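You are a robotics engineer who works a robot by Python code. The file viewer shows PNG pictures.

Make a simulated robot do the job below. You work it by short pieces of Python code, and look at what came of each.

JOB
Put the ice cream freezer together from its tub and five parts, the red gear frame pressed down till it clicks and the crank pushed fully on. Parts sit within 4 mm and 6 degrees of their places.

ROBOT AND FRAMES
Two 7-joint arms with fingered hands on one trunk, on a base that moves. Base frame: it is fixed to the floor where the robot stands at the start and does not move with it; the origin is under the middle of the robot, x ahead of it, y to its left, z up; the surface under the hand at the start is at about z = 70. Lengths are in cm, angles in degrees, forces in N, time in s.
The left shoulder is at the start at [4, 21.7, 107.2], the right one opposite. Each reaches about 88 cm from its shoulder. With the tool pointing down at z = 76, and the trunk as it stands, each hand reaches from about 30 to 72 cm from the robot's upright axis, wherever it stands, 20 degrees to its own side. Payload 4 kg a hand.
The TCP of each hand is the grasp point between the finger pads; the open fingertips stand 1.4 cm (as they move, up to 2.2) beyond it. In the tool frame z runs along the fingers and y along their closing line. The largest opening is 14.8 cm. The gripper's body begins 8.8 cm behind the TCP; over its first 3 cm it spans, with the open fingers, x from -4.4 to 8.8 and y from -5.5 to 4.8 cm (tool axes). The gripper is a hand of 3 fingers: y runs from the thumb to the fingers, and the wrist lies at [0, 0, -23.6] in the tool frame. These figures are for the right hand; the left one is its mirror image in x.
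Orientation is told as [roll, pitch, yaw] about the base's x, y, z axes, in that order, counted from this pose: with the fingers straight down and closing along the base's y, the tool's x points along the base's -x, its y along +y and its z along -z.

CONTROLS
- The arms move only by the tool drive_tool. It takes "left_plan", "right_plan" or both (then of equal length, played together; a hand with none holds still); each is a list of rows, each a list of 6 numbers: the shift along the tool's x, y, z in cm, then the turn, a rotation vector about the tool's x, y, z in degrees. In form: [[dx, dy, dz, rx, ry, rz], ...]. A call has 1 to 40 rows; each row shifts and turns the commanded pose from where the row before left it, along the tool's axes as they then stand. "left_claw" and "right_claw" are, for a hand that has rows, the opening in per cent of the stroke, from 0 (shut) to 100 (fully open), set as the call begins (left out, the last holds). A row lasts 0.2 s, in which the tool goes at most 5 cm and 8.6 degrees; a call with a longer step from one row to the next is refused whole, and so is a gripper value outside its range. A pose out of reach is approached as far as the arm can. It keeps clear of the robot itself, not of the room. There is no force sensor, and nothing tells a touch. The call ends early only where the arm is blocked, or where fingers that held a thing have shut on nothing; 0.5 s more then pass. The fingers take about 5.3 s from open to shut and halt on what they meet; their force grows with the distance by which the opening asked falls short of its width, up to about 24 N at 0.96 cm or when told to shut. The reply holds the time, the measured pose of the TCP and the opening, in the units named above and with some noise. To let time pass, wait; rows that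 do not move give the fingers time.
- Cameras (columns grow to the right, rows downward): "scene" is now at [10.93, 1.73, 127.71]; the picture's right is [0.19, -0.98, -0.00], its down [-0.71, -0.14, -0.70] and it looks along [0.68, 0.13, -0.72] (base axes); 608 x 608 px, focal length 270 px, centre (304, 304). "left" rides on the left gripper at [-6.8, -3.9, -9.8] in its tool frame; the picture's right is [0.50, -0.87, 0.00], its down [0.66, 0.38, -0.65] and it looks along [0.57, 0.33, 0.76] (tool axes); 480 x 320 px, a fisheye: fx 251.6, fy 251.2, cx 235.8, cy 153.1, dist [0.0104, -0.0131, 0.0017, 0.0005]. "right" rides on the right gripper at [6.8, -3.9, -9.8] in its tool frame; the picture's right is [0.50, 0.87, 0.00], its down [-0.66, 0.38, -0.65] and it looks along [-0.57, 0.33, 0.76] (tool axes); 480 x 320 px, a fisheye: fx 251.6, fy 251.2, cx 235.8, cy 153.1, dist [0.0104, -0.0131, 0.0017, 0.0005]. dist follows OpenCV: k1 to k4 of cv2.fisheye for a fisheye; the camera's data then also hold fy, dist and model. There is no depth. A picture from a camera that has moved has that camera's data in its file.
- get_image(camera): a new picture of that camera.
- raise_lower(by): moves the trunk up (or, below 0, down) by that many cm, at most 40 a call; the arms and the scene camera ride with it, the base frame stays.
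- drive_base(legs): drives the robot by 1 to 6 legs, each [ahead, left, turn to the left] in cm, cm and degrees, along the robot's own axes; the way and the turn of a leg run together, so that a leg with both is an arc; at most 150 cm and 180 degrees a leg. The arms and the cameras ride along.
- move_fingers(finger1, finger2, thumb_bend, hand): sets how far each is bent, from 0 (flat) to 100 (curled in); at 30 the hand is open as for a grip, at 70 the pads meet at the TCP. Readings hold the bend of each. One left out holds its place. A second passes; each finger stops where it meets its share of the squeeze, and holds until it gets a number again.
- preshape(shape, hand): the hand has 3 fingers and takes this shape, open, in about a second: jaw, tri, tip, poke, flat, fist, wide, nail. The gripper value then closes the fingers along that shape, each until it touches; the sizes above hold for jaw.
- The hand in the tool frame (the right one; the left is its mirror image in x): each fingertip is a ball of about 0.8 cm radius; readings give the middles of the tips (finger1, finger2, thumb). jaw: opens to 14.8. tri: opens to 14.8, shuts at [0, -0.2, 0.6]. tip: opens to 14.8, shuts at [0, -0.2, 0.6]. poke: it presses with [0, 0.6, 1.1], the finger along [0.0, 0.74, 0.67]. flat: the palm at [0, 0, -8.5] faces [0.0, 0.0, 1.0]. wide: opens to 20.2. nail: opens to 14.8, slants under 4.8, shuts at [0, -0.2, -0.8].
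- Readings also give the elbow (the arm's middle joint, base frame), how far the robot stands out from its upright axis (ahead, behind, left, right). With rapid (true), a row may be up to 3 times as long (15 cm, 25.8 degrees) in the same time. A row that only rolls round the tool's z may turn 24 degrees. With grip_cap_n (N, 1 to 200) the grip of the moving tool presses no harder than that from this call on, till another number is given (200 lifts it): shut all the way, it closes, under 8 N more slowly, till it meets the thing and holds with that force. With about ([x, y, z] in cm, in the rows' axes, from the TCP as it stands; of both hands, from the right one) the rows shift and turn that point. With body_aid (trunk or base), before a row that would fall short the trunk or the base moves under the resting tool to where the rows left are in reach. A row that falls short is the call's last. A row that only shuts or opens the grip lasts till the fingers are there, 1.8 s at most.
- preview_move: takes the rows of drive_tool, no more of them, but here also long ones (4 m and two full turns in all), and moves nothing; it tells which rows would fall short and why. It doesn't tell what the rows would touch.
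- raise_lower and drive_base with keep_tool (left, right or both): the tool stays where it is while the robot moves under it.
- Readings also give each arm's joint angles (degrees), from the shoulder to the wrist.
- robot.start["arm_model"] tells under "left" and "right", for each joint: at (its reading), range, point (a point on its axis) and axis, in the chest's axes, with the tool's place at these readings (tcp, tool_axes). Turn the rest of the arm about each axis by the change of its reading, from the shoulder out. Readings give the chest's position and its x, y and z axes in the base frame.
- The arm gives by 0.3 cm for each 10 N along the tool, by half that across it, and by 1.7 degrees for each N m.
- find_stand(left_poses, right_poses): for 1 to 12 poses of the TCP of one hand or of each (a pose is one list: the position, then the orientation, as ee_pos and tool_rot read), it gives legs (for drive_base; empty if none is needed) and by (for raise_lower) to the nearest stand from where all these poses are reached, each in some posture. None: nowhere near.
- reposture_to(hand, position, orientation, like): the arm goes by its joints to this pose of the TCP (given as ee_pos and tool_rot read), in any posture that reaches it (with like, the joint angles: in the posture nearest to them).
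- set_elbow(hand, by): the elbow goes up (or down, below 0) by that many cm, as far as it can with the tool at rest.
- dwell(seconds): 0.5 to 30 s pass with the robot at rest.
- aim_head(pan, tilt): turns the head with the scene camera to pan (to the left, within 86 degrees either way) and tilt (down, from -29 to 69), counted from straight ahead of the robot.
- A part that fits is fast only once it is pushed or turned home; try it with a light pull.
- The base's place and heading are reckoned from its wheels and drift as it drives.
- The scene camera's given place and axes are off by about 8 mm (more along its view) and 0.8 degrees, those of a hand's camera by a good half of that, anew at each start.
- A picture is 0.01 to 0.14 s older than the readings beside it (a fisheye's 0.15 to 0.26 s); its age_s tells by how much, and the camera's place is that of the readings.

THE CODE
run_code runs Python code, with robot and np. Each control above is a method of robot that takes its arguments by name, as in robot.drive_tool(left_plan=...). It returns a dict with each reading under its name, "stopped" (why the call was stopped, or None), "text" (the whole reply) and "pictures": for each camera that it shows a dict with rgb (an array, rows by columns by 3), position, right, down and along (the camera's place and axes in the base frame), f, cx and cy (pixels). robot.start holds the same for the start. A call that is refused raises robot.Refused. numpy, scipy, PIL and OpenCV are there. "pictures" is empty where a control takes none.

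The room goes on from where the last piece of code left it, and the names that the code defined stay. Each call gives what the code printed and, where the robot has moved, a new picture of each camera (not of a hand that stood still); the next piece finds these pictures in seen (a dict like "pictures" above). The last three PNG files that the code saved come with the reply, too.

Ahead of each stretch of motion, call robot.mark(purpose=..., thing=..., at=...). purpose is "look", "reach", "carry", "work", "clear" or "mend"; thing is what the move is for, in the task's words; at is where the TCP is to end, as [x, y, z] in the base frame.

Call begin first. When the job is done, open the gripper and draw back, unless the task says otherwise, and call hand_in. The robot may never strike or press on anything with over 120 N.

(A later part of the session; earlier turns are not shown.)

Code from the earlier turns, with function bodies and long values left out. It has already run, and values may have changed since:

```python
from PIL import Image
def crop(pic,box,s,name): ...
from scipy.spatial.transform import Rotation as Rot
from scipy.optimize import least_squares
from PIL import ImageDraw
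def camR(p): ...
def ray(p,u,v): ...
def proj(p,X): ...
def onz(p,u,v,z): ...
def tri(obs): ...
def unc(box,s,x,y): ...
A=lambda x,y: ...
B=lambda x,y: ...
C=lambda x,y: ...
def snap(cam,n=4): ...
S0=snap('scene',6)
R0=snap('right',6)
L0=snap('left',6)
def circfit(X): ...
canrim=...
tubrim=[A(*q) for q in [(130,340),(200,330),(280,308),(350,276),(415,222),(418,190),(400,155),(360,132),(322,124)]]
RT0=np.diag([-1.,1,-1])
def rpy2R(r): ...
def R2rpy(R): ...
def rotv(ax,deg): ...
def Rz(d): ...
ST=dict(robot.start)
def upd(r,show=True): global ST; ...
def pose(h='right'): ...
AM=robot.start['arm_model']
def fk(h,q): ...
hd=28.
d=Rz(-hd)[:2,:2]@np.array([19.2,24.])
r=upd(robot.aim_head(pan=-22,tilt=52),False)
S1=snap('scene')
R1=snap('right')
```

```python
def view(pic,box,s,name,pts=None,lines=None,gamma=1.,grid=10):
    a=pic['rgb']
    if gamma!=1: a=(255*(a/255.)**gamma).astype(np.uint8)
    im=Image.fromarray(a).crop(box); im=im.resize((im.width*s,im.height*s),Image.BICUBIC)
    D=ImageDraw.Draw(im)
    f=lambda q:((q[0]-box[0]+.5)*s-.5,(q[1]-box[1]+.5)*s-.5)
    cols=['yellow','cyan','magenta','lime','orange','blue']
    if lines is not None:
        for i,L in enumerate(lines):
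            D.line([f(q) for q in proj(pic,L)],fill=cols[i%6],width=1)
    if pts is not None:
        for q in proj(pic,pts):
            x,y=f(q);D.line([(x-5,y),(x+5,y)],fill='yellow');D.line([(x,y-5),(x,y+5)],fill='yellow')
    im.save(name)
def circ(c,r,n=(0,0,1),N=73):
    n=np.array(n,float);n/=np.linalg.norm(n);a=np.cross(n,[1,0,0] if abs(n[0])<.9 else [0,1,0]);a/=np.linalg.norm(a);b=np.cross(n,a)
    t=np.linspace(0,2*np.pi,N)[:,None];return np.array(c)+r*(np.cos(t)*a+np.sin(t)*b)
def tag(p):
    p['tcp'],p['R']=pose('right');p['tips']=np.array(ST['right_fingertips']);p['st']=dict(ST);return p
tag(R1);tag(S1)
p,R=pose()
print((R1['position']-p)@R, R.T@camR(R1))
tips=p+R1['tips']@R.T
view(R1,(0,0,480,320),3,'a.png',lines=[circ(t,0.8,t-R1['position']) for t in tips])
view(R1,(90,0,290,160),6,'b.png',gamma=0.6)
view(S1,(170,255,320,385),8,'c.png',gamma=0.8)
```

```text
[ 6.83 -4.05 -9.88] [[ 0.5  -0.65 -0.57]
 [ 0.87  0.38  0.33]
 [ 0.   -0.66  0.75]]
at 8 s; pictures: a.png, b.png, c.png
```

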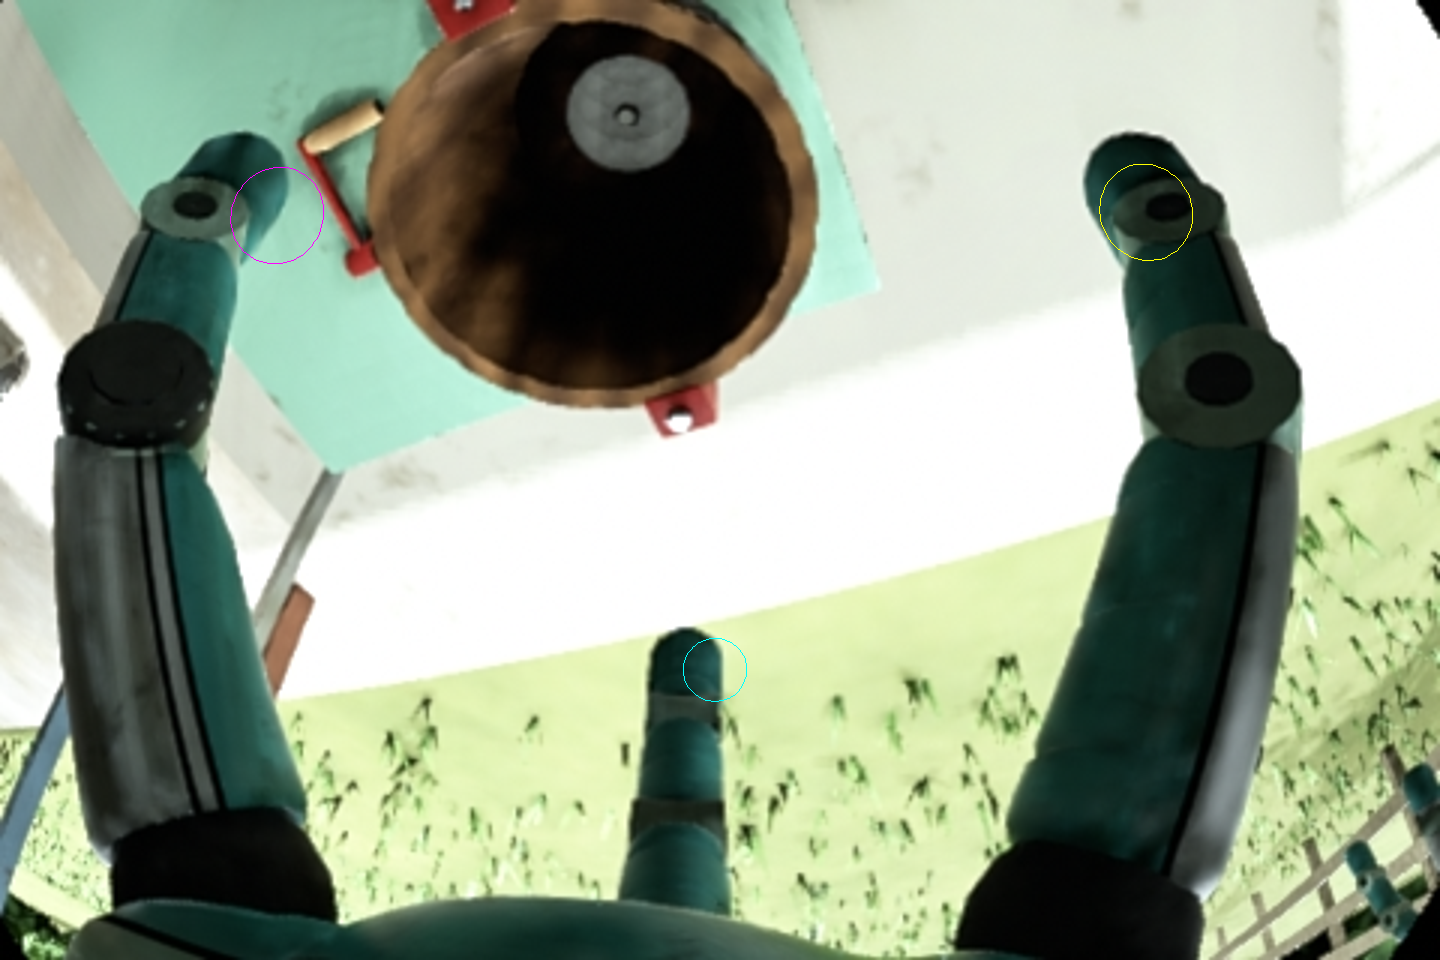

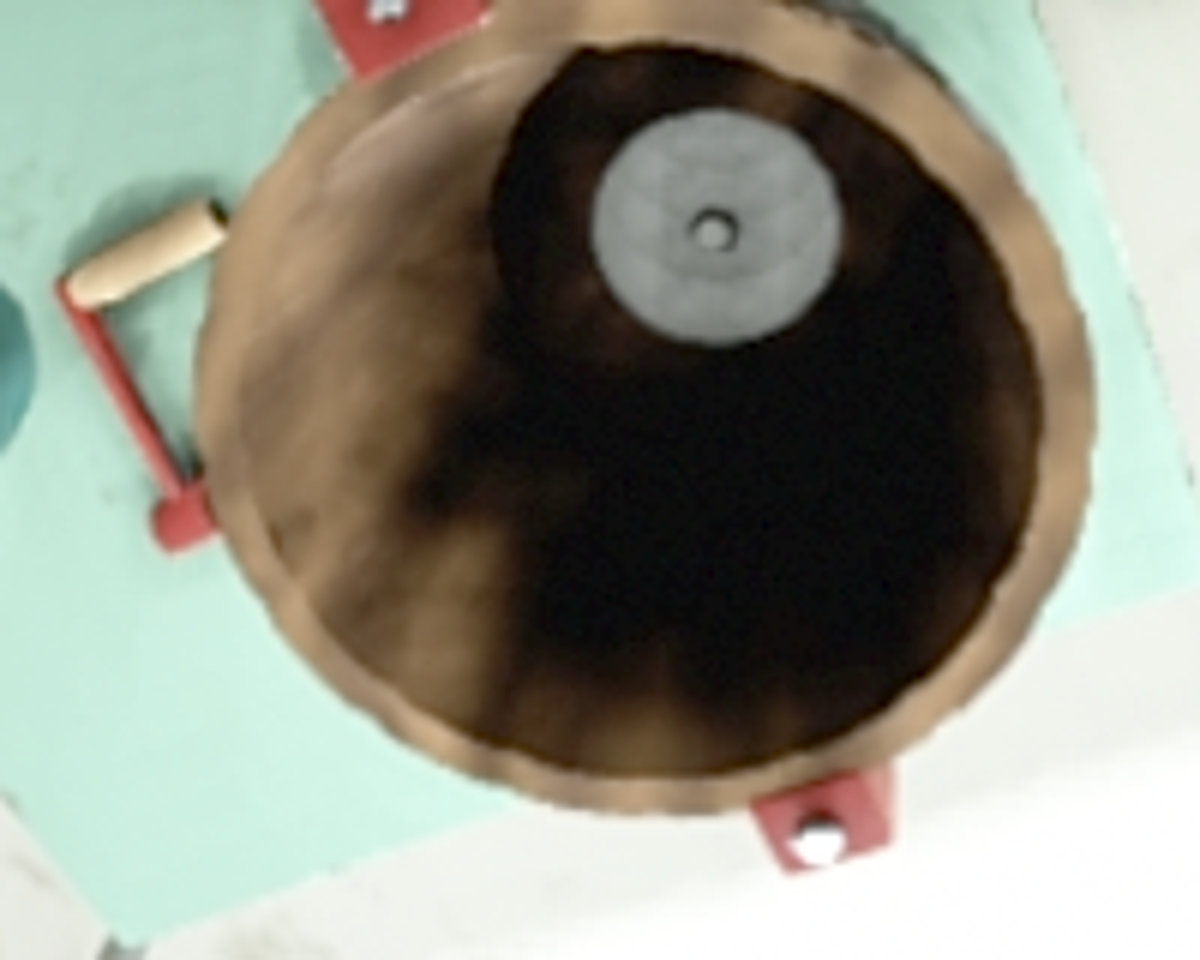

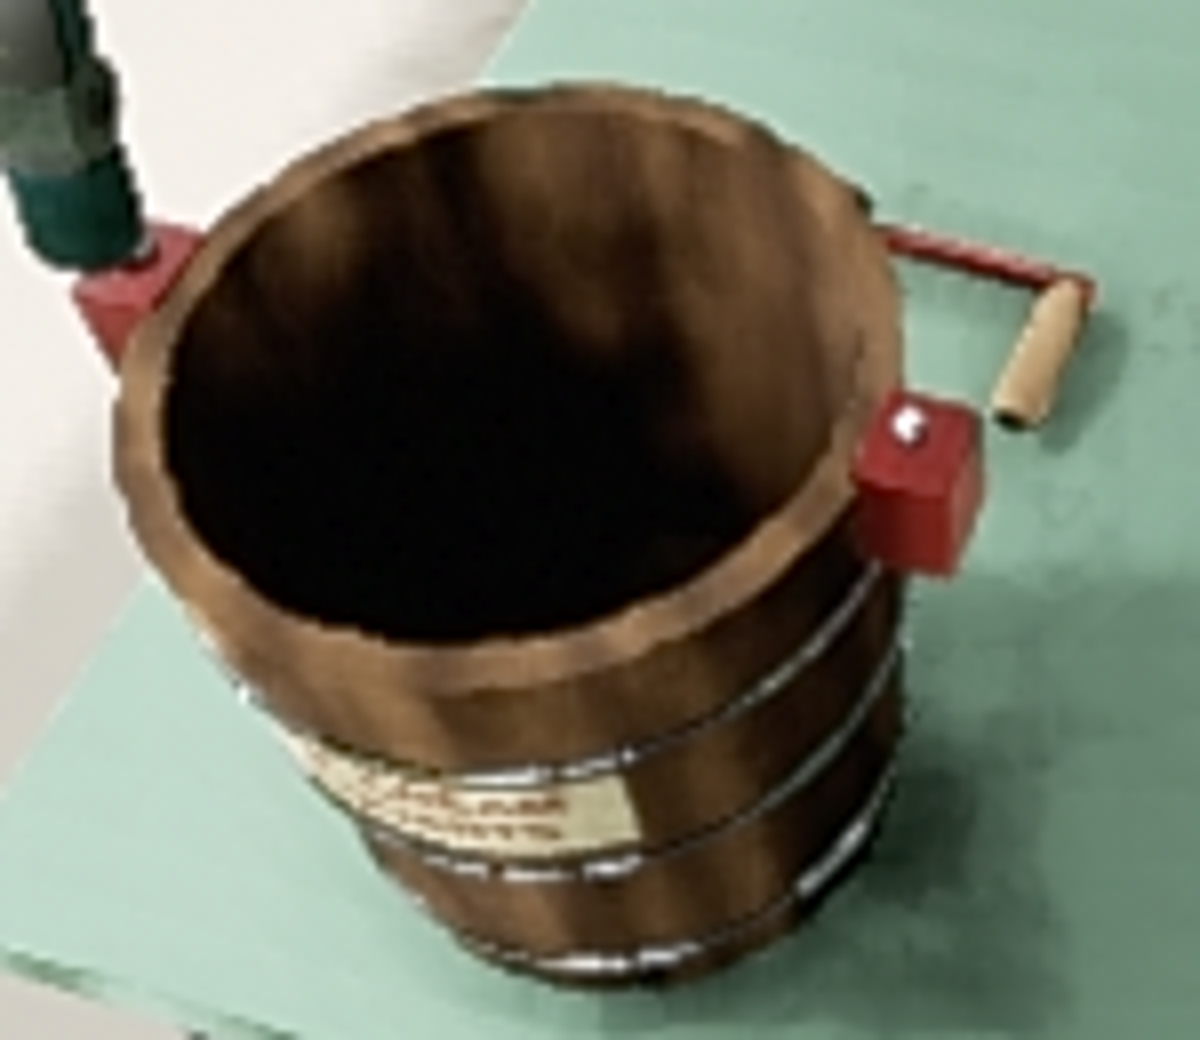

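```python
s=robot.start;Rr=rpy2R(s['right_tool_rot']);pc=s['pictures']['right']
np.set_printoptions(precision=3)
print((pc['position']-s['right_ee_pos'])@Rr,Rr.T@camR(pc))
for i in range(5):
    q=robot.get_image(camera='right')['pictures']['right'];print(q['position'],q['along'],q['right'])
np.set_printoptions(precision=2)
from scipy.spatial.transform import Slerp
from scipy.ndimage import gaussian_filter1d
def mkpath(p0,R0_,wps,v=4.0,w=7.0,blend=1.0,ease=True):
    Ps=[np.array(p0,float)]+[np.array(a,float) for a,b in wps];Rs=[R0_]+[b for a,b in wps]
    cost=[max(np.linalg.norm(Ps[i+1]-Ps[i])/v,np.degrees(Rot.from_matrix(Rs[i].T@Rs[i+1]).magnitude())/w,1e-3) for i in range(len(wps))]
    T=np.r_[0,np.cumsum(cost)];N=400;tt=np.linspace(0,T[-1],N)
    X=np.stack([np.interp(tt,T,np.array(Ps)[:,k]) for k in range(3)],1)
    Q=Slerp(T,Rot.from_matrix(Rs))(np.clip(tt,0,T[-1])).as_quat()
    for i in range(1,N):
        if Q[i]@Q[i-1]<0:Q[i]*=-1
    Y=np.c_[X,Q]
    if len(wps)>1 and blend>0:
        Yp=np.r_[2*Y[0]-Y[:0:-1],Y,2*Y[-1]-Y[-2::-1]]
        Y=gaussian_filter1d(Yp,min(blend*0.6/T[-1]*N,N/5),axis=0)[N-1:2*N-1]
    n=int(np.ceil(T[-1]))+(1 if ease and T[-1]>1.2 else 0)
    sp=np.ones(n)
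    if ease and n>=3: sp[0]=sp[-1]=0.5
    ss=np.cumsum(sp)/sp.sum()*(N-1)
    out=[]
    for x in ss:
        y=np.array([np.interp(x,np.arange(N),Y[:,k]) for k in range(7)])
        out.append((y[:3],Rot.from_quat(y[3:]).as_matrix()))
    return out
def torows(p,R,path):
    rows=[]
    for q,Q in path:
        rows.append([float(x) for x in np.r_[R.T@(q-p),np.degrees(Rot.from_matrix(R.T@Q).as_rotvec())]]);p,R=q,Q
    return rows
def plan(wps,h='right',start=None,**k):
    p,R=start if start is not None else pose(h);return torows(p,R,mkpath(p,R,wps,**k))
def prev(wps,h='right',**k):
    rows=plan(wps,h,**k);r=robot.preview_move(**{h+'_plan':rows});print(len(rows),'rows:',r['text']);return r
def go(wps,h='right',claw=None,cap=None,start=None,**k):
    rows=plan(wps,h,start,**k);a={h+'_plan':rows}
    if claw is not None:a[h+'_claw']=claw
    if cap is not None:a['grip_cap_n']=cap
    r=upd(robot.drive_tool(**a))
    p,R=pose(h);print('  rows',len(rows),'err',p-np.array(wps[-1][0]),np.degrees(Rot.from_matrix(R@wps[-1][1].T).as_rotvec()))
    return r
down=lambda yaw:rpy2R([0,0,yaw])
prev([([78.3,-25.9,97],down(75)),([78.3,-25.9,85],down(75))])
prev([([78.3,-25.9,97],down(75)),([72,0,114],down(55)),([66,44.7,114],down(28)),([66,44.7,86],down(28))],v=8)
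```

```text
[ 6.773 -4.044 -9.768] [[ 0.501 -0.656 -0.565]
 [ 0.865  0.379  0.327]
 [-0.    -0.653  0.758]]
[ 55.36  37.98 127.95] [ 0.349  0.551 -0.758] [-0.845  0.535 -0.001]
[ 55.36  37.98 127.95] [ 0.349  0.551 -0.758] [-0.845  0.535 -0.001]
[ 55.36  37.98 127.95] [ 0.349  0.551 -0.758] [-0.845  0.535 -0.001]
[ 55.36  37.98 127.95] [ 0.349  0.551 -0.758] [-0.845  0.535 -0.001]
[ 55.36  37.98 127.95] [ 0.349  0.551 -0.758] [-0.845  0.535 -0.001]
24 rows: every row is in reach
right fingertips at the last pose, as now bent (base frame): [[72.4, -31.7, 84.0], [76.1, -18.0, 84.1], [86.1, -28.0, 84.1]]
24 rows: every row is in reach
right fingertips at the last pose, as now bent (base frame): [[57.7, 44.9, 85.3], [70.3, 51.6, 85.4], [69.8, 37.4, 85.3]]
at 8 s; pictures: scene
```

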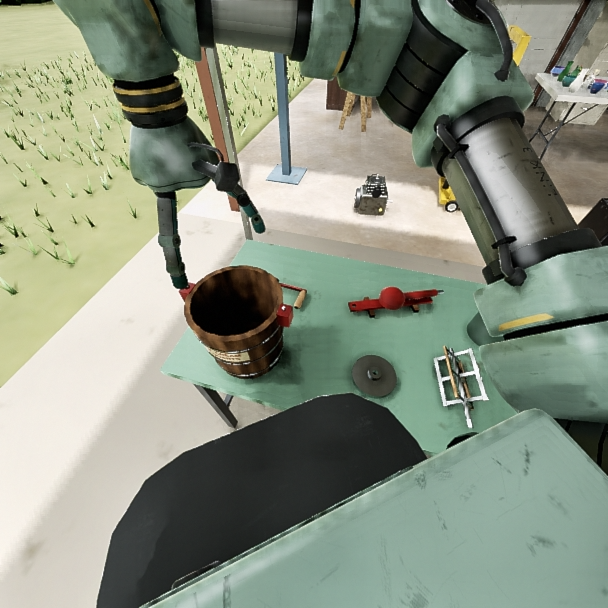

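```python
robot.mark(purpose='reach',thing='can',at=[78.3,-25.9,85])
go([([70.5,3,106],down(55))])
R2=tag(snap('right'));S2=tag(snap('scene'))
go([([78.3,-25.9,96],down(75))])
R3=tag(snap('right'));S3=tag(snap('scene'))
view(R2,(0,0,480,320),3,'a.png');view(R3,(0,0,480,320),3,'b.png');view(S2,(0,0,608,608),2,'c.png')
for q in (R2,R3):print((q['position']-q['tcp'])@q['R'])
```

```text
t 12.0 stopped: None
  right_ee_pos [70.55, 2.95, 105.89]
  right_tool_rot [0.1, -0.1, 54.9]
  right_grip_width 14.8
  right_bend [30.0, 30.0, 30.0]
  right_joint angles [113.2, 81.2, -101.0, 119.6, -123.1, 122.0, 59.7]
  right_elbow [56.97, -21.23, 124.65]
  robot x, y, heading [19.08, 24.05, 27.7]
  chest position [19.49, 23.96, 122.04]
  rows 13 err [ 0.05 -0.05 -0.11] [ 0.14  0.02 -0.1 ]
t 14.2 stopped: None
  right_ee_pos [78.34, -26.1, 95.87]
  right_tool_rot [-0.1, -0.1, 75.1]
  right_grip_width 14.8
  right_bend [30.0, 30.0, 30.0]
  right_joint angles [108.2, 94.9, -110.8, 72.1, -123.7, 105.1, -12.9]
  right_elbow [50.01, -25.7, 120.99]
  robot x, y, heading [19.08, 24.05, 27.7]
  chest position [19.49, 23.91, 122.0]
  rows 9 err [ 0.04 -0.2  -0.13] [ 0.07 -0.12  0.1 ]
[ 6.88 -3.84 -9.81]
[ 6.85 -3.86 -9.82]
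at 14 s; pictures: scene, right, a.png, b.png, c.png
```

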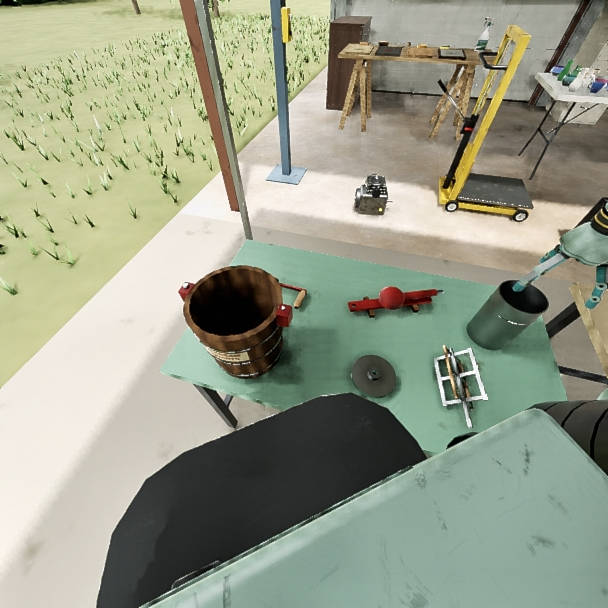

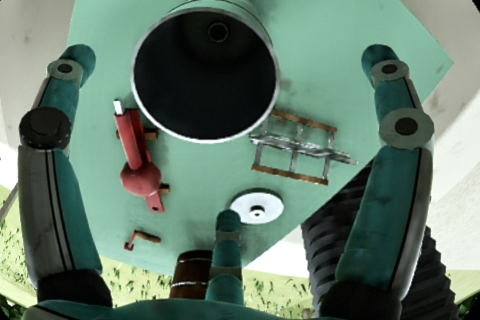

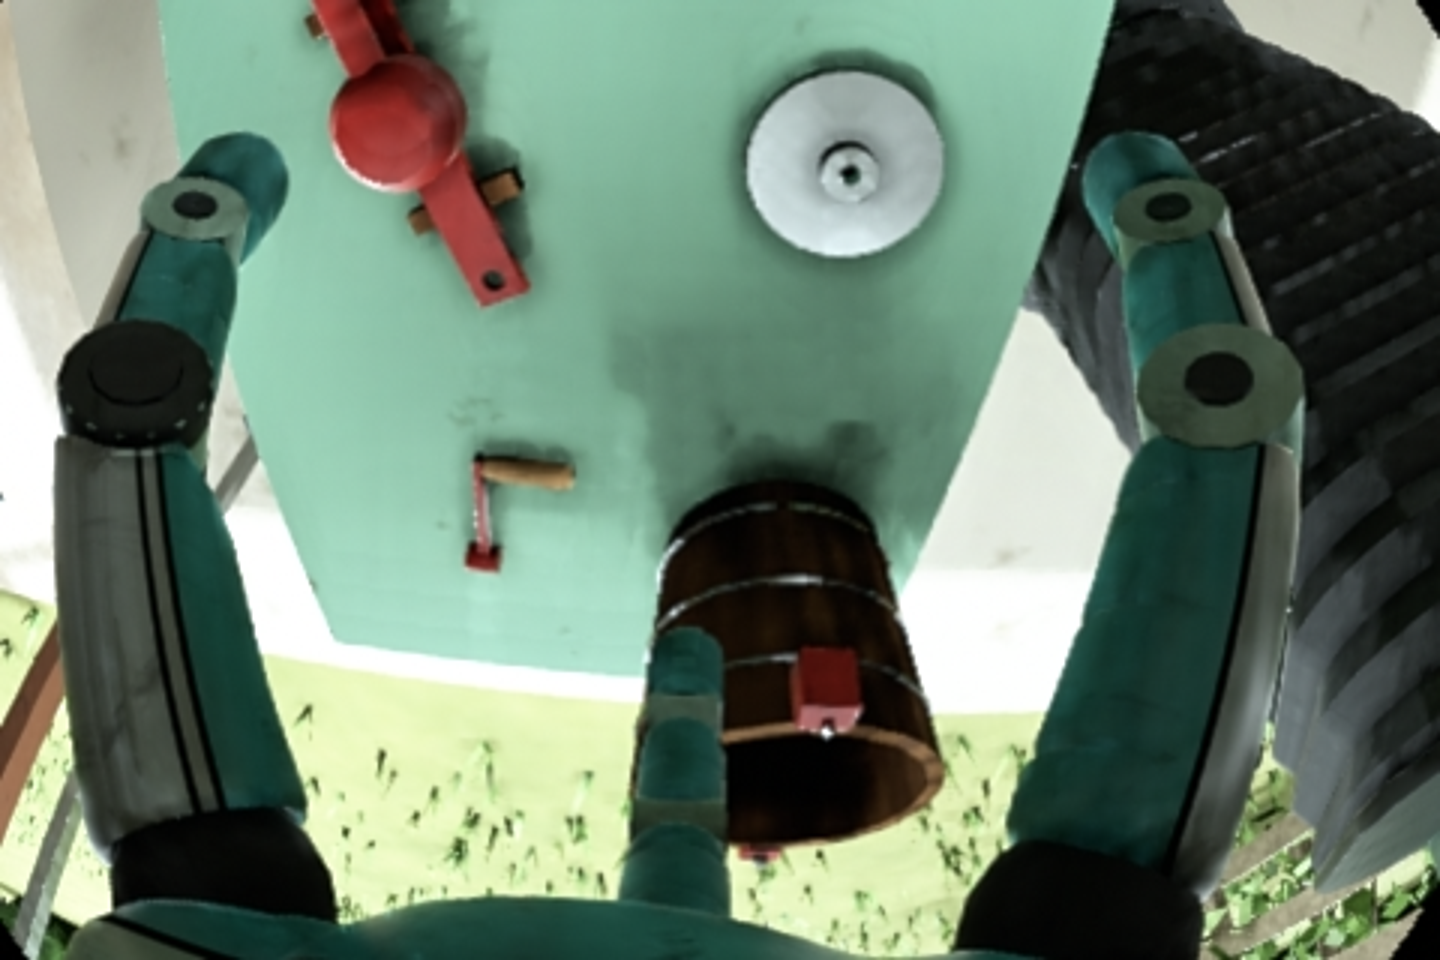

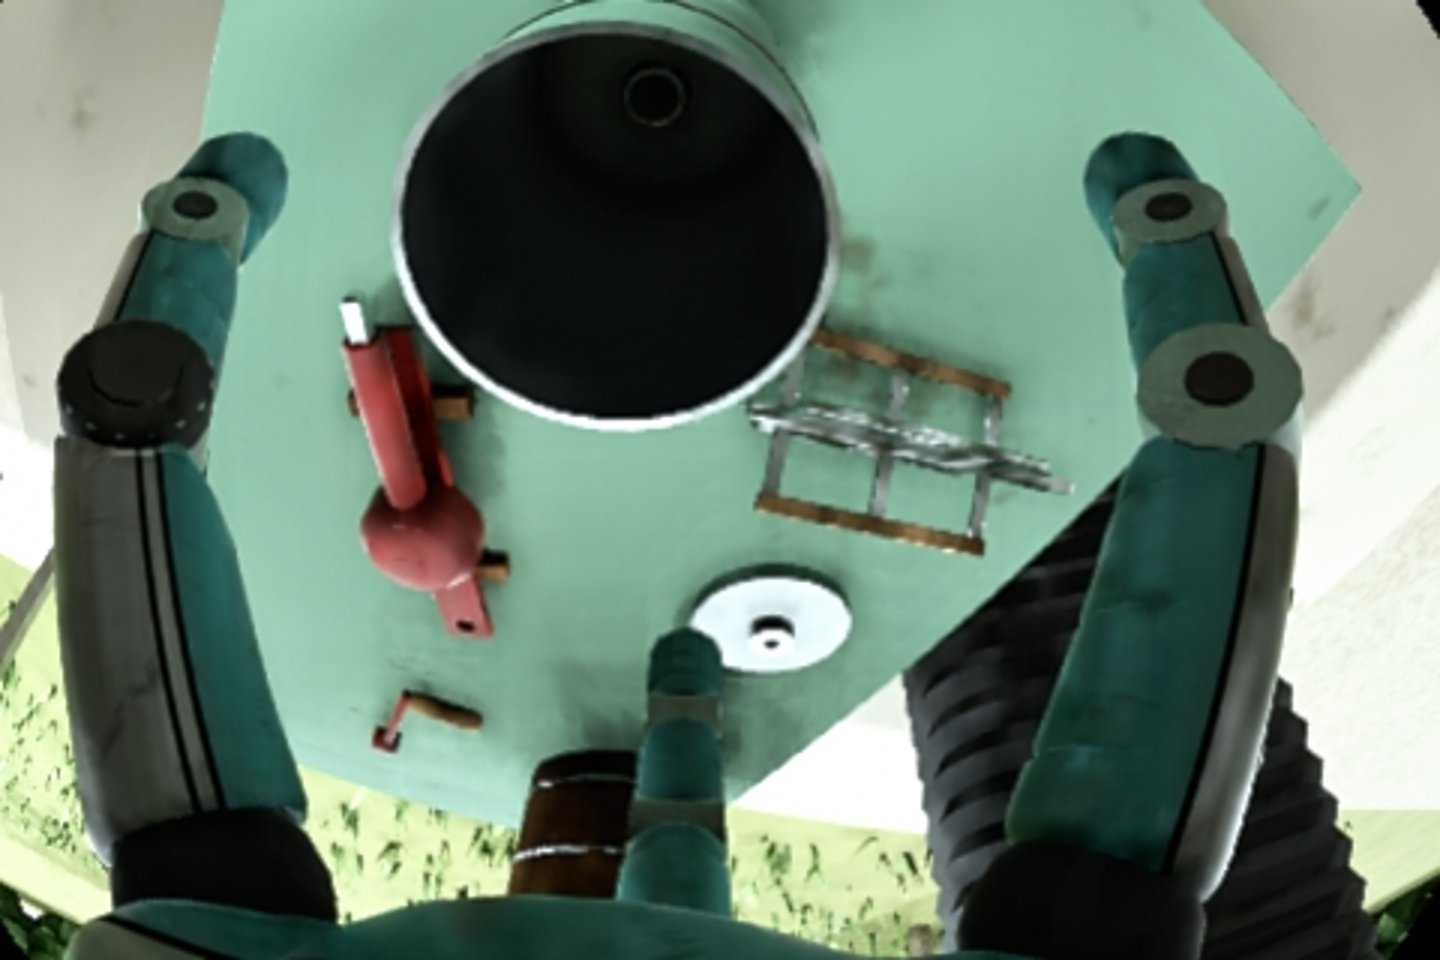

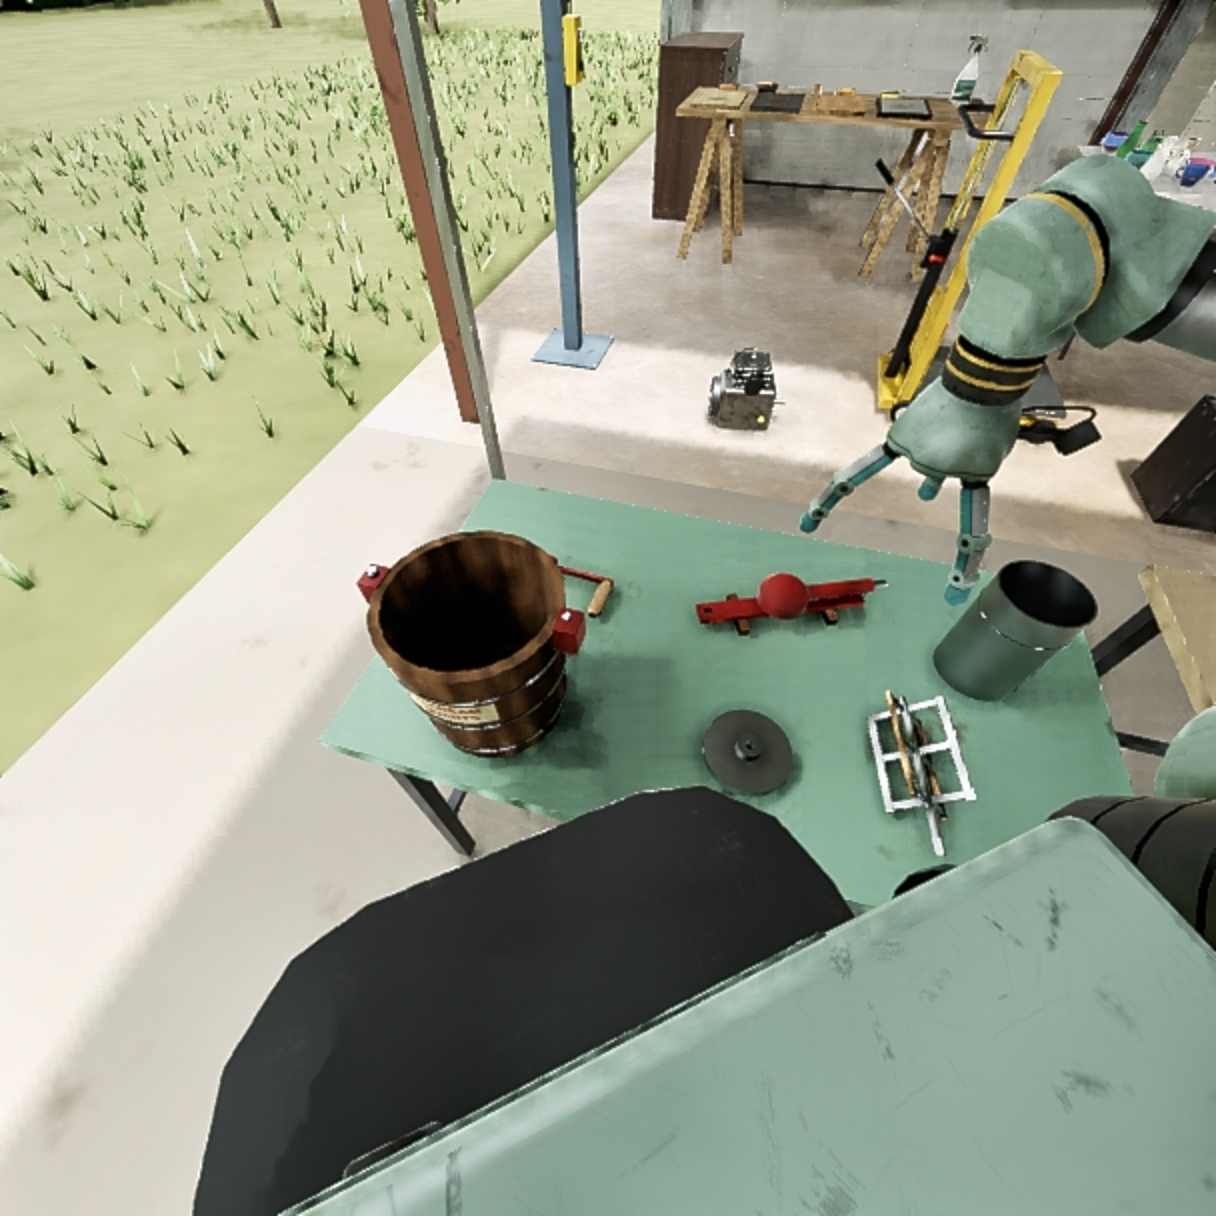

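```python
from scipy.ndimage import map_coordinates
S0['stand']=0;R0['stand']=0
for q in (S0,R0):
    q['tcp']=np.array(robot.start['right_ee_pos']);q['R']=rpy2R(robot.start['right_tool_rot'])
TIP0=np.array([[7.09,4.09,.6],[-7.09,4.09,.6],[0,-8.19,.6]])
MP=np.array([6.83,-3.94,-9.8])
_a=np.radians(40.8);_e=np.array([np.cos(np.radians(-30)),np.sin(np.radians(-30)),0]);_z=np.array([0,0,1.])
MR=np.array([[.5,np.sqrt(.75),0],-_e*np.cos(_a)-_z*np.sin(_a),-_e*np.sin(_a)+_z*np.cos(_a)]).T
for q in (R0,R1,R2,R3): print(np.degrees(Rot.from_matrix(MR.T@q['R'].T@camR(q)).as_rotvec()))
def cor(p,G=None):
    G=G or GG
    c=G['hc'] if p['cam']=='right' else (G['sc'] if p['cam']=='scene' else G.get('lc',np.zeros(6)))
    Rc=camR(p);U,_,Vt=np.linalg.svd(Rc);Rc=U@Vt
    o=np.array(p['position'])+Rc@c[:3];Rc=Rc@Rot.from_rotvec(np.radians(c[3:])).as_matrix()
    st=p.get('stand',1)
    if st!=1:
        d=G['odo%d'%st];M=Rz(d[2]);o=M@(o-[40,10,0])+[40+d[0],10+d[1],0];Rc=M@Rc
    q=dict(p);q.update(position=o,right=Rc[:,0],down=Rc[:,1],along=Rc[:,2]);return q
def toolof(p):
    if p['cam']=='right':
        R=camR(p)@MR.T;return np.array(p['position'])-R@MP,R
    return p['tcp'],p['R']
def tipw(p,G,t):
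    o,R=toolof(p);X=o+R@t
    st=p.get('stand',1)
    if st!=1:
        d=G['odo%d'%st];X=Rz(d[2])@(X-[40,10,0])+[40+d[0],10+d[1],0]
    return X
def curvedist(uv,C):
    a=C[:-1];b=C[1:]-a;L=(b**2).sum(1)+1e-12
    t=np.clip(((uv[:,None]-a)*b).sum(2)/L,0,1);d=uv[:,None]-(a+t[...,None]*b)
    i=(d**2).sum(2).argmin(1);d=d[np.arange(len(uv)),i]
    return (d[:,0]*b[i,1]-d[:,1]*b[i,0])/np.sqrt(L[i])
def solve(G,obs,free,priors={},show=True):
    keys=list(free);sz=[len(G[k]) for k in keys]
    def unpack(x):
        H=dict(G);i=0
        for k,n in zip(keys,sz):H[k]=x[i:i+n];i+=n
        return H
    def res(x,det=False):
        H=unpack(x);out=[];cache={}
        for o in obs:
            pid=id(o['pic'])
            if pid not in cache:cache[pid]=cor(o['pic'],H)
            c=cache[pid];X=o['f'](H,c)
            r=(proj(c,X)-o['uv']).ravel() if o['k']=='p' else curvedist(o['uv'],proj(c,X))
            if det:print('   %-16s n=%d mean %.2f rms %.2f'%(o['n'],len(r),r.mean(),np.sqrt((r**2).mean())),r if len(r)==2 else '')
            out.append(r*o['w'])
        for k,(m,s) in priors.items():
            if k in keys: out.append((H[k]-m)/s)
        return np.concatenate(out)
    r=least_squares(res,np.concatenate([np.array(G[k],float) for k in keys]),loss='soft_l1',f_scale=1.0,max_nfev=40)
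    H=unpack(r.x)
    if show:
        if show>1:res(r.x,True)
        sd=np.sqrt(np.abs(np.diag(np.linalg.pinv(r.jac.T@r.jac))));S=unpack(sd)
        for k in keys:print(k,H[k],'+-',S[k])
    return H
def px(s,pts,box=(0,0)):return np.array([unc(box,s,*q) for q in pts])
def OP(n,pic,f,uv,sd=0.6):return dict(n=n,k='p',pic=pic,f=f,uv=np.atleast_2d(uv),w=1/sd)
def OC(n,pic,f,uv,sd=0.5):
    uv=np.atleast_2d(uv);return dict(n=n,k='c',pic=pic,f=f,uv=uv,w=1/sd*min(1,np.sqrt(8/len(uv))))
def edges(pic,uv,closed=False,step=3.,rng=2.0,ch=None):
    from scipy.interpolate import splprep,splev
    uv=np.array(uv,float)
    if closed:uv=np.r_[uv,uv[:1]]
    tck,_=splprep(uv.T,s=0,k=min(3,len(uv)-1),per=closed)
    L=np.linalg.norm(np.diff(uv,axis=0),axis=1).sum();t=np.linspace(0,1,max(4,int(L/step)))
    C=np.array(splev(t,tck)).T;T=np.array(splev(t,tck,der=1)).T;T/=np.linalg.norm(T,axis=1)[:,None];Nn=np.c_[T[:,1],-T[:,0]]
    s=np.arange(-rng-1.5,rng+1.51,0.1);img=pic['rgb'].astype(float);out=[]
    for c,n,tg in zip(C,Nn,T):
        pr=0
        for k in (-1,0,1):
            q=c+k*tg*0.7+s[:,None]*n
            pr=pr+np.stack([map_coordinates(img[...,j],[q[:,1],q[:,0]],order=1,mode='nearest') for j in range(3)],1)
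        g=np.linalg.norm(gaussian_filter1d(pr,6,axis=0,order=1,mode='nearest'),axis=1)
        m=np.abs(s)<=rng+1e-6;i=np.argmax(np.where(m,g,-1))
        if abs(s[i])<rng-0.05 and g[i]>2:out.append(c+s[i]*n)
    return np.array(out)
def tedge(i):
    def f(G,c):
        x,y,a,l,w,z=G['table'];cs=np.array([[-l,-w],[-l,w],[l,w],[l,-w],[-l,-w]])/2
        cs=np.c_[cs,np.zeros(5)]@Rz(a).T+[x,y,z];return np.linspace(cs[i],cs[i+1],60)
    return f
pt=lambda k:(lambda G,c:G[k])
cf=lambda k,iz,ir:(lambda G,c:circ([G[k][0],G[k][1],G[k][iz]],G[k][ir]))
GG=dict(hc=np.zeros(6),sc=np.zeros(6),odo0=np.zeros(3),table=[76,5,-10,60,98,70],
 lid=[61,10,71.5,6,73.5],tub=[66.2,44.7,93,10.8,9.7,72,4,9.5],can=[78.3,-25.9,88,5.5,5.3,72],fh=[84,14,74],pinR=[64.5,33,94],pinL=[68,56,94])
OBS=[]
E=lambda pic,s,pts,box=(0,0),**k:edges(pic,px(s,pts,box),**k)
# table: 0 near,1 left,2 far,3 right
OBS+=[OC('t R0 near',R0,tedge(0),E(R0,3,[(480,5),(600,105),(750,242),(930,452)],(60,0),rng=3),1.5),
 OC('t R1 near',R1,tedge(0),E(R1,3,[(790,10),(832,145),(875,275)]),1),OC('t R1 left',R1,tedge(1),np.r_[E(R1,3,[(350,468),(435,437),(515,410)]),E(R1,3,[(800,314),(870,292)])],1),
 OC('t R1 far',R1,tedge(2),np.r_[E(R1,3,[(22,10),(75,110),(135,205)]),E(R1,3,[(240,357),(325,462)])],1),
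 OC('t R2 near',R2,tedge(0),E(R2,3,[(1112,10),(1075,140),(1025,300),(965,460),(912,585)]),1),OC('t R2 far',R2,tedge(2),np.r_[E(R2,3,[(160,10),(168,80),(180,160)]),E(R2,3,[(235,385),(278,510),(330,630)])],1),
 OC('t R2 left',R2,tedge(1),E(R2,3,[(345,643),(490,663),(635,676)]),1),
 OC('t R3 far',R3,tedge(2),E(R3,3,[(224,10),(212,70),(203,130)]),1),OC('t R3 right',R3,tedge(3),E(R3,3,[(1203,8),(1282,92),(1355,180)]),1),
 OC('t R3 near',R3,tedge(0),np.r_[E(R3,3,[(1355,196),(1275,302)]),E(R3,3,[(1110,486),(1000,590),(900,675),(745,795)])],1),
 OC('t S2 left',S2,tedge(1),np.r_[E(S2,2,[(325,733),(372,660)]),E(S2,2,[(466,522),(491,485)])],1),OC('t S2 far',S2,tedge(2),E(S2,2,[(510,482),(720,519),(940,558)]),1),
 OC('t S2 right',S2,tedge(3),E(S2,2,[(1102,690),(1130,785)]),1),
 OC('t S0 far',S0,tedge(2),np.r_[E(S0,2,[(505,436),(670,466)]),E(S0,2,[(745,481),(830,497)])],1),OC('t S0 right',S0,tedge(3),E(S0,2,[(988,540),(1008,690),(1032,860)]),1)]
lidc=lambda G,c:[G['lid'][0],G['lid'][1],G['lid'][4]]
OBS+=[OC('lid R2',R2,cf('lid',2,3),E(R2,3,[(748,165),(775,100),(845,71),(915,98),(943,160),(915,228),(845,257),(777,232)],closed=True)),
 OC('lid R3',R3,cf('lid',2,3),E(R3,3,[(694,615),(725,587),(775,576),(825,589),(851,622),(825,657),(775,672),(730,667)])),
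 OC('lid R0',R0,cf('lid',2,3),E(R0,3,[(448,360),(475,305),(540,281),(607,302),(634,358),(607,414),(540,437),(475,415)],(60,0),closed=True)),
 OC('lid S2',S2,cf('lid',2,3),E(S2,2,[(702,750),(712,722),(745,709),(778,722),(793,752)])),
 OP('lidh R2',R2,lidc,px(3,[(849.5,175)])),OP('lidh R3',R3,lidc,px(3,[(771,643)])),OP('lidh R0',R0,lidc,C(539,377)),OP('lidh S0',S0,lidc,A(860,656)),OP('lidh S2',S2,lidc,px(2,[(750,744)])),
 OP('fh R2',R2,pt('fh'),px(3,[(493,279)])),OP('fh R3',R3,pt('fh'),px(3,[(466,626)])),OP('fh R0',R0,pt('fh'),C(453,594)),OP('fh S0',S0,pt('fh'),A(840,408)),OP('fh S2',S2,pt('fh'),px(2,[(707,611)])),
 OP('pinR R1',R1,pt('pinR'),px(6,[(386,2)],(90,0)),1),OP('pinR R2',R2,pt('pinR'),px(3,[(827,732)]),1),OP('pinR S1',S1,pt('pinR'),px(8,[(908,420)],(170,255)),1),OP('pinR S0',S0,pt('pinR'),A(392,243),1),
 OP('pinL R1',R1,pt('pinL'),px(6,[(819,843)],(90,0)),1),OP('pinL R2',R2,pt('pinL'),px(3,[(762,864)]),1),OP('pinL S2',S2,pt('pinL'),px(2,[(372,569)]),1)]
OBS+=[OC('tubo R1',R1,cf('tub',2,3),np.r_[E(R1,6,[(330,100),(270,165),(238,215)],(90,0)),E(R1,6,[(215,275),(196,380),(200,460)],(90,0)),E(R1,6,[(228,555),(300,660),(420,752),(560,805),(730,808)],(90,0)),E(R1,6,[(910,745),(1010,665),(1075,550),(1097,420),(1070,270),(1000,140)],(90,0))]),
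 OC('tubi R1',R1,cf('tub',2,4),E(R1,6,[(590,46),(720,50),(850,110),(960,205),(1030,340),(1036,480),(985,615),(870,725),(740,772),(600,772),(480,738)],(90,0))),
 OC('plate R1',R1,cf('tub',5,6),E(R1,6,[(593,228),(630,143),(718,108),(805,143),(842,228),(805,312),(718,345),(630,312)],(90,0),closed=True)),
 OC('tubo R2',R2,cf('tub',2,3),E(R2,3,[(790,843),(850,834),(910,812),(940,785)])),
 OC('tubi R2',R2,cf('tub',2,4),np.r_[E(R2,3,[(730,742),(765,736),(805,733)]),E(R2,3,[(850,736),(890,742),(920,758)])]),
 OC('tubo S1',S1,cf('tub',2,3),np.r_[E(S1,8,[(230,215),(340,138),(480,93),(600,84),(730,108),(830,175)],(170,255)),E(S1,8,[(890,260),(903,320),(900,380)],(170,255)),E(S1,8,[(118,390),(115,460),(140,540)],(170,255))]),
 OC('tubi S1',S1,cf('tub',2,4),E(S1,8,[(190,310),(162,420),(190,520),(290,608),(440,642),(600,618),(730,555)],(170,255))),
 OC('tubo S0',S0,cf('tub',2,3),E(S0,5,[(418,190),(400,155),(360,132),(328,124)],(140,180))),
 OC('cano R3',R3,cf('can',2,3),E(R3,3,[(430,115),(397,190),(397,270),(440,355),(520,410),(620,431),(720,413),(790,362)])),
 OC('cani R3',R3,cf('can',2,4),E(R3,3,[(403,225),(430,130),(510,58),(620,35),(730,68),(805,145),(827,235),(790,345),(715,402),(620,420),(525,400),(445,343)],closed=True)),
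 OP('canring R3',R3,lambda G,c:[G['can'][0],G['can'][1],G['can'][5]],px(3,[(654.5,96)])),
 OC('cano S0',S0,cf('can',2,3),E(S0,5,[(790,109),(860,120),(920,150),(953,188)],(290,210))),
 OC('cani S0',S0,cf('can',2,4),E(S0,5,[(930,214),(880,222),(810,211),(750,186)],(290,210))),
 OC('cano S2',S2,cf('can',2,3),E(S2,2,[(1001,570),(1020,561),(1050,565),(1080,582),(1097,607)])),
 OC('canb S2',S2,lambda G,c:circ([*G['can'][:2],G['table'][5]],G['can'][3]),E(S2,2,[(934,660),(945,682),(968,696),(995,698)])),
 OC('canb S0',S0,lambda G,c:circ([*G['can'][:2],G['table'][5]],G['can'][3]),E(S0,5,[(627,405),(645,438),(680,462),(750,478)],(290,210)))]
def tipc(pic,t):
    def f(G,c):
        X=tipw(pic,G,t);return circ(X,G['tipr'][0],X-c['position'],37)
    return f
GG['tipr']=[0.85]
OBS+=[OC('tip1',R3,tipc(R3,TIP0[0]),E(R3,3,[(1086,185),(1095,150),(1125,132),(1160,139)])),
 OC('tip2',R1,tipc(R1,TIP0[1]),E(R1,3,[(652,655),(663,636),(686,627),(709,636),(720,655)])),
 OC('tip3',R2,tipc(R2,TIP0[2]),E(R2,3,[(212,139),(245,131),(277,148),(288,182)]))]
PRI=dict(hc=(0,np.array([.4]*3+[.5]*3)),sc=(0,np.array([.7,.7,1.2,.8,.8,.8])),odo0=(0,np.array([1,1,1.])),tipr=(.83,.05),table=(np.array([76,5,-10,60,98,70]),np.array([50,50,50,50,50,1])),
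 tub=(np.array([66,45,93,10.8,9.7,72,4,9.5]),np.array([50,50,50,50,50,1,5,1])),can=(np.array([78,-26,88,5.5,5.3,72]),np.array([50,50,50,50,50,1.5])))
GG=solve(GG,OBS,list(GG),PRI,show=2)
```

```text
[ 0.05  0.07 -0.04]
[-0.23 -0.15  0.03]
[-0.02 -0.04  0.05]
[-0.13  0.16 -0.03]
   t R0 near        n=65 mean 0.70 rms 1.42 
   t R1 near        n=26 mean -0.61 rms 0.86 
   t R1 left        n=27 mean -0.06 rms 0.27 
   t R1 far         n=39 mean 0.54 rms 0.61 
   t R2 near        n=64 mean 0.59 rms 0.71 
   t R2 far         n=43 mean -0.81 rms 0.97 
   t R2 left        n=32 mean -0.36 rms 0.39 
   t R3 far         n=13 mean 0.25 rms 0.30 
   t R3 right       n=25 mean 0.37 rms 0.49 
   t R3 near        n=66 mean -0.55 rms 0.73 
   t S2 left        n=21 mean 0.30 rms 0.51 
   t S2 far         n=58 mean -0.01 rms 0.54 
   t S2 right       n=16 mean -0.04 rms 0.57 
   t S0 far         n=41 mean -0.07 rms 0.30 
   t S0 right       n=53 mean -0.39 rms 0.46 
   lid R2           n=64 mean 0.17 rms 0.75 
   lid R3           n=36 mean -0.29 rms 0.49 
   lid R0           n=58 mean 0.10 rms 0.37 
   lid S2           n=22 mean -0.15 rms 0.36 
   lidh R2          n=2 mean -0.44 rms 0.45 [-0.33 -0.55]
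   lidh R3          n=2 mean 0.42 rms 0.60 [-0.01  0.85]
   lidh R0          n=2 mean 0.63 rms 0.68 [0.89 0.37]
   lidh S0          n=2 mean 0.45 rms 0.46 [0.34 0.55]
   lidh S2          n=2 mean -0.07 rms 0.41 [-0.48  0.34]
   fh R2            n=2 mean -0.33 rms 0.41 [-0.57 -0.09]
   fh R3            n=2 mean 0.14 rms 0.21 [-0.02  0.29]
   fh R0            n=2 mean 0.44 rms 0.54 [0.75 0.14]
   fh S0            n=2 mean 0.55 rms 0.56 [0.43 0.66]
   fh S2            n=2 mean 0.21 rms 0.23 [0.12 0.3 ]
   pinR R1          n=2 mean -0.06 rms 0.06 [-0.05 -0.07]
   pinR R2          n=2 mean -0.13 rms 0.15 [-0.21 -0.04]
   pinR S1          n=2 mean 0.24 rms 0.29 [0.08 0.41]
   pinR S0          n=2 mean -0.29 rms 0.29 [-0.28 -0.3 ]
   pinL R1          n=2 mean -0.06 rms 0.18 [ 0.11 -0.23]
   pinL R2          n=2 mean -0.02 rms 0.60 [-0.62  0.58]
   pinL S2          n=2 mean 0.16 rms 0.24 [-0.02  0.34]
   tubo R1          n=89 mean 0.01 rms 0.36 
   tubi R1          n=78 mean 0.06 rms 0.33 
   plate R1         n=41 mean 0.00 rms 0.14 
   tubo R2          n=18 mean -0.07 rms 0.72 
   tubi R2          n=16 mean -0.15 rms 0.46 
   tubo S1          n=37 mean -0.02 rms 0.24 
   tubi S1          n=33 mean -0.02 rms 0.18 
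   tubo S0          n=7 mean 0.15 rms 0.25 
   cano R3          n=61 mean 0.09 rms 1.31 
   cani R3          n=140 mean 0.06 rms 0.34 
   canring R3       n=2 mean 0.04 rms 0.05 [0.06 0.02]
   cano S0          n=12 mean 0.26 rms 0.28 
   cani S0          n=12 mean -0.08 rms 0.22 
   cano S2          n=19 mean -0.03 rms 0.29 
   canb S2          n=13 mean 0.23 rms 0.33 
   canb S0          n=10 mean -0.00 rms 0.09 
   tip1             n=11 mean -0.07 rms 0.27 
   tip2             n=10 mean -0.15 rms 0.27 
   tip3             n=11 mean 0.20 rms 0.29 
hc [ 0.5   0.26  0.46 -0.4  -0.1  -0.57] +- [0.03 0.04 0.03 0.07 0.08 0.06]
sc [-0.97 -0.72 -0.38  0.55 -0.17  0.61] +- [0.19 0.15 0.11 0.12 0.13 0.07]
odo0 [0.15 0.47 0.17] +- [0.06 0.09 0.13]
table [ 78.95  12.57 -10.75  61.69 109.74  69.95] +- [0.08 0.08 0.09 0.13 0.16 0.09]
lid [62.59 11.22 71.27  6.13 72.76] +- [0.06 0.06 0.09 0.03 0.18]
tub [68.3  47.63 93.5  11.45 10.12 72.57  4.51  9.5 ] +- [0.05 0.05 0.07 0.03 0.03 0.28 0.05 1.  ]
can [ 80.03 -24.8   88.29   5.79   5.49  71.99] +- [0.02 0.04 0.09 0.04 0.03 0.37]
fh [85.56 16.49 72.49] +- [0.13 0.12 0.18]
pinR [65.89 35.47 94.63] +- [0.11 0.11 0.17]
pinL [70.4  59.52 94.96] +- [0.22 0.28 0.35]
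tipr [0.92] +- [0.02]
at 14 s; pictures: none, as the robot has not moved
```

```python
_cor0=cor
def cor(p,G=None):
    G=G or GG
    q=_cor0(p,G);k='d_'+p.get('id','')
    if k in G:
        d=G[k];Rc=Rot.from_rotvec(np.radians(d[3:])).as_matrix()@camR(q)
        q.update(position=q['position']+d[:3],right=Rc[:,0],down=Rc[:,1],along=Rc[:,2])
    return q
def reg(p,n):
    p['id']=n;GG['d_'+n]=np.zeros(6);PRI['d_'+n]=(0,np.array([.07]*3+[.1]*3));return p
for n in ['R0','R1','R2','R3','S0','S1','S2']:reg(globals()[n],n)
def intool(p):
    q=dict(p);q.update(position=MP.copy(),right=MR[:,0],down=MR[:,1],along=MR[:,2],id='',stand=1);return q
def tipc(t):
    def f(G,c):
        X=np.array(t,float);X[:2]*=1+G['tipr'][1]/np.hypot(*X[:2]);X[2]+=G['tipr'][2]
        return circ(X,G['tipr'][0],X-c['position'],37)
    return f
OBS=[o for o in OBS if not o['n'].startswith('tip') and o['n']!='cano R3']
GG['tipr']=np.array([.85,0,0]);PRI['tipr']=(np.array([.85,0,0]),np.array([.08,.06,.08]))
OBS+=[OC('tip1',intool(R3),tipc(TIP0[0]),E(R3,3,[(1086,185),(1095,150),(1125,132),(1160,139)])),
 OC('tip2',intool(R1),tipc(TIP0[1]),E(R1,3,[(652,655),(663,636),(686,627),(709,636),(720,655)])),
 OC('tip3',intool(R2),tipc(TIP0[2]),E(R2,3,[(212,139),(245,131),(277,148),(288,182)]))]
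GG=solve(GG,OBS,list(GG),PRI,show=1)
c=cor(intool(R1))
def onplane(c,uv,X0,n):
    o,d=ray(c,*uv);n=np.array(n,float);return o+d*((np.array(X0)-o)@n)/(d@n)
for q in [(194,205),(135,370)]:
    print('thumb joint',onplane(c,px(3,[q])[0],[1.05,0,0],[1,0,0]))
view(cor(S2),(380,180,560,320),6,'a.png',lines=[circ(S2['tcp']+S2['R']@t,.85,S2['tcp']-S2['position']) for t in TIP0])
view(R3,(100,85,200,225),7,'b.png',gamma=.7)
view(R3,(235,95,375,200),8,'c.png',gamma=.8)
```

```text
hc [ 0.49  0.29  0.42 -0.36 -0.03 -0.61] +- [0.04 0.07 0.12 0.09 0.13 0.08]
sc [-0.98 -0.56 -0.29  0.6  -0.17  0.46] +- [0.25 0.21 0.19 0.16 0.17 0.13]
odo0 [0.2  0.53 0.12] +- [0.14 0.17 0.21]
table [ 78.95  12.59 -10.65  61.78 109.69  69.89] +- [0.12 0.12 0.12 0.21 0.29 0.19]
lid [62.63 11.24 71.31  6.12 72.73] +- [0.09 0.11 0.18 0.03 0.2 ]
tub [68.16 47.66 93.46 11.44 10.12 72.3   4.53  9.5 ] +- [0.11 0.12 0.15 0.04 0.04 0.33 0.05 1.  ]
can [ 80.05 -24.78  88.32   5.7    5.49  72.18] +- [0.07 0.1  0.15 0.06 0.03 0.4 ]
fh [85.62 16.51 72.51] +- [0.15 0.15 0.23]
pinR [65.84 35.49 94.53] +- [0.14 0.15 0.22]
pinL [70.32 59.6  94.83] +- [0.21 0.29 0.33]
tipr [0.9  0.03 0.  ] +- [0.02 0.07 0.08]
d_R0 [-0.    0.02 -0.    0.03 -0.    0.01] +- [0.07 0.07 0.07 0.1  0.09 0.1 ]
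d_R1 [-0.06  0.   -0.02 -0.    0.12  0.03] +- [0.09 0.07 0.07 0.09 0.12 0.1 ]
d_R2 [ 0.06 -0.06  0.01 -0.01 -0.14 -0.01] +- [0.08 0.08 0.06 0.08 0.12 0.09]
d_R3 [-0.    0.02  0.01  0.11  0.02 -0.13] +- [0.07 0.07 0.06 0.11 0.09 0.12]
d_S0 [ 0.   -0.01  0.02 -0.04 -0.01 -0.03] +- [0.07 0.07 0.07 0.09 0.08 0.09]
d_S1 [-0.01  0.01  0.01  0.03 -0.01  0.02] +- [0.07 0.07 0.07 0.09 0.08 0.1 ]
d_S2 [ 0.    0.01 -0.02  0.02  0.01 -0.  ] +- [0.07 0.07 0.07 0.08 0.08 0.09]
thumb joint [ 1.05 -7.63 -1.79]
thumb joint [ 1.05 -6.49 -4.73]
at 14 s; pictures: a.png, b.png, c.png
```

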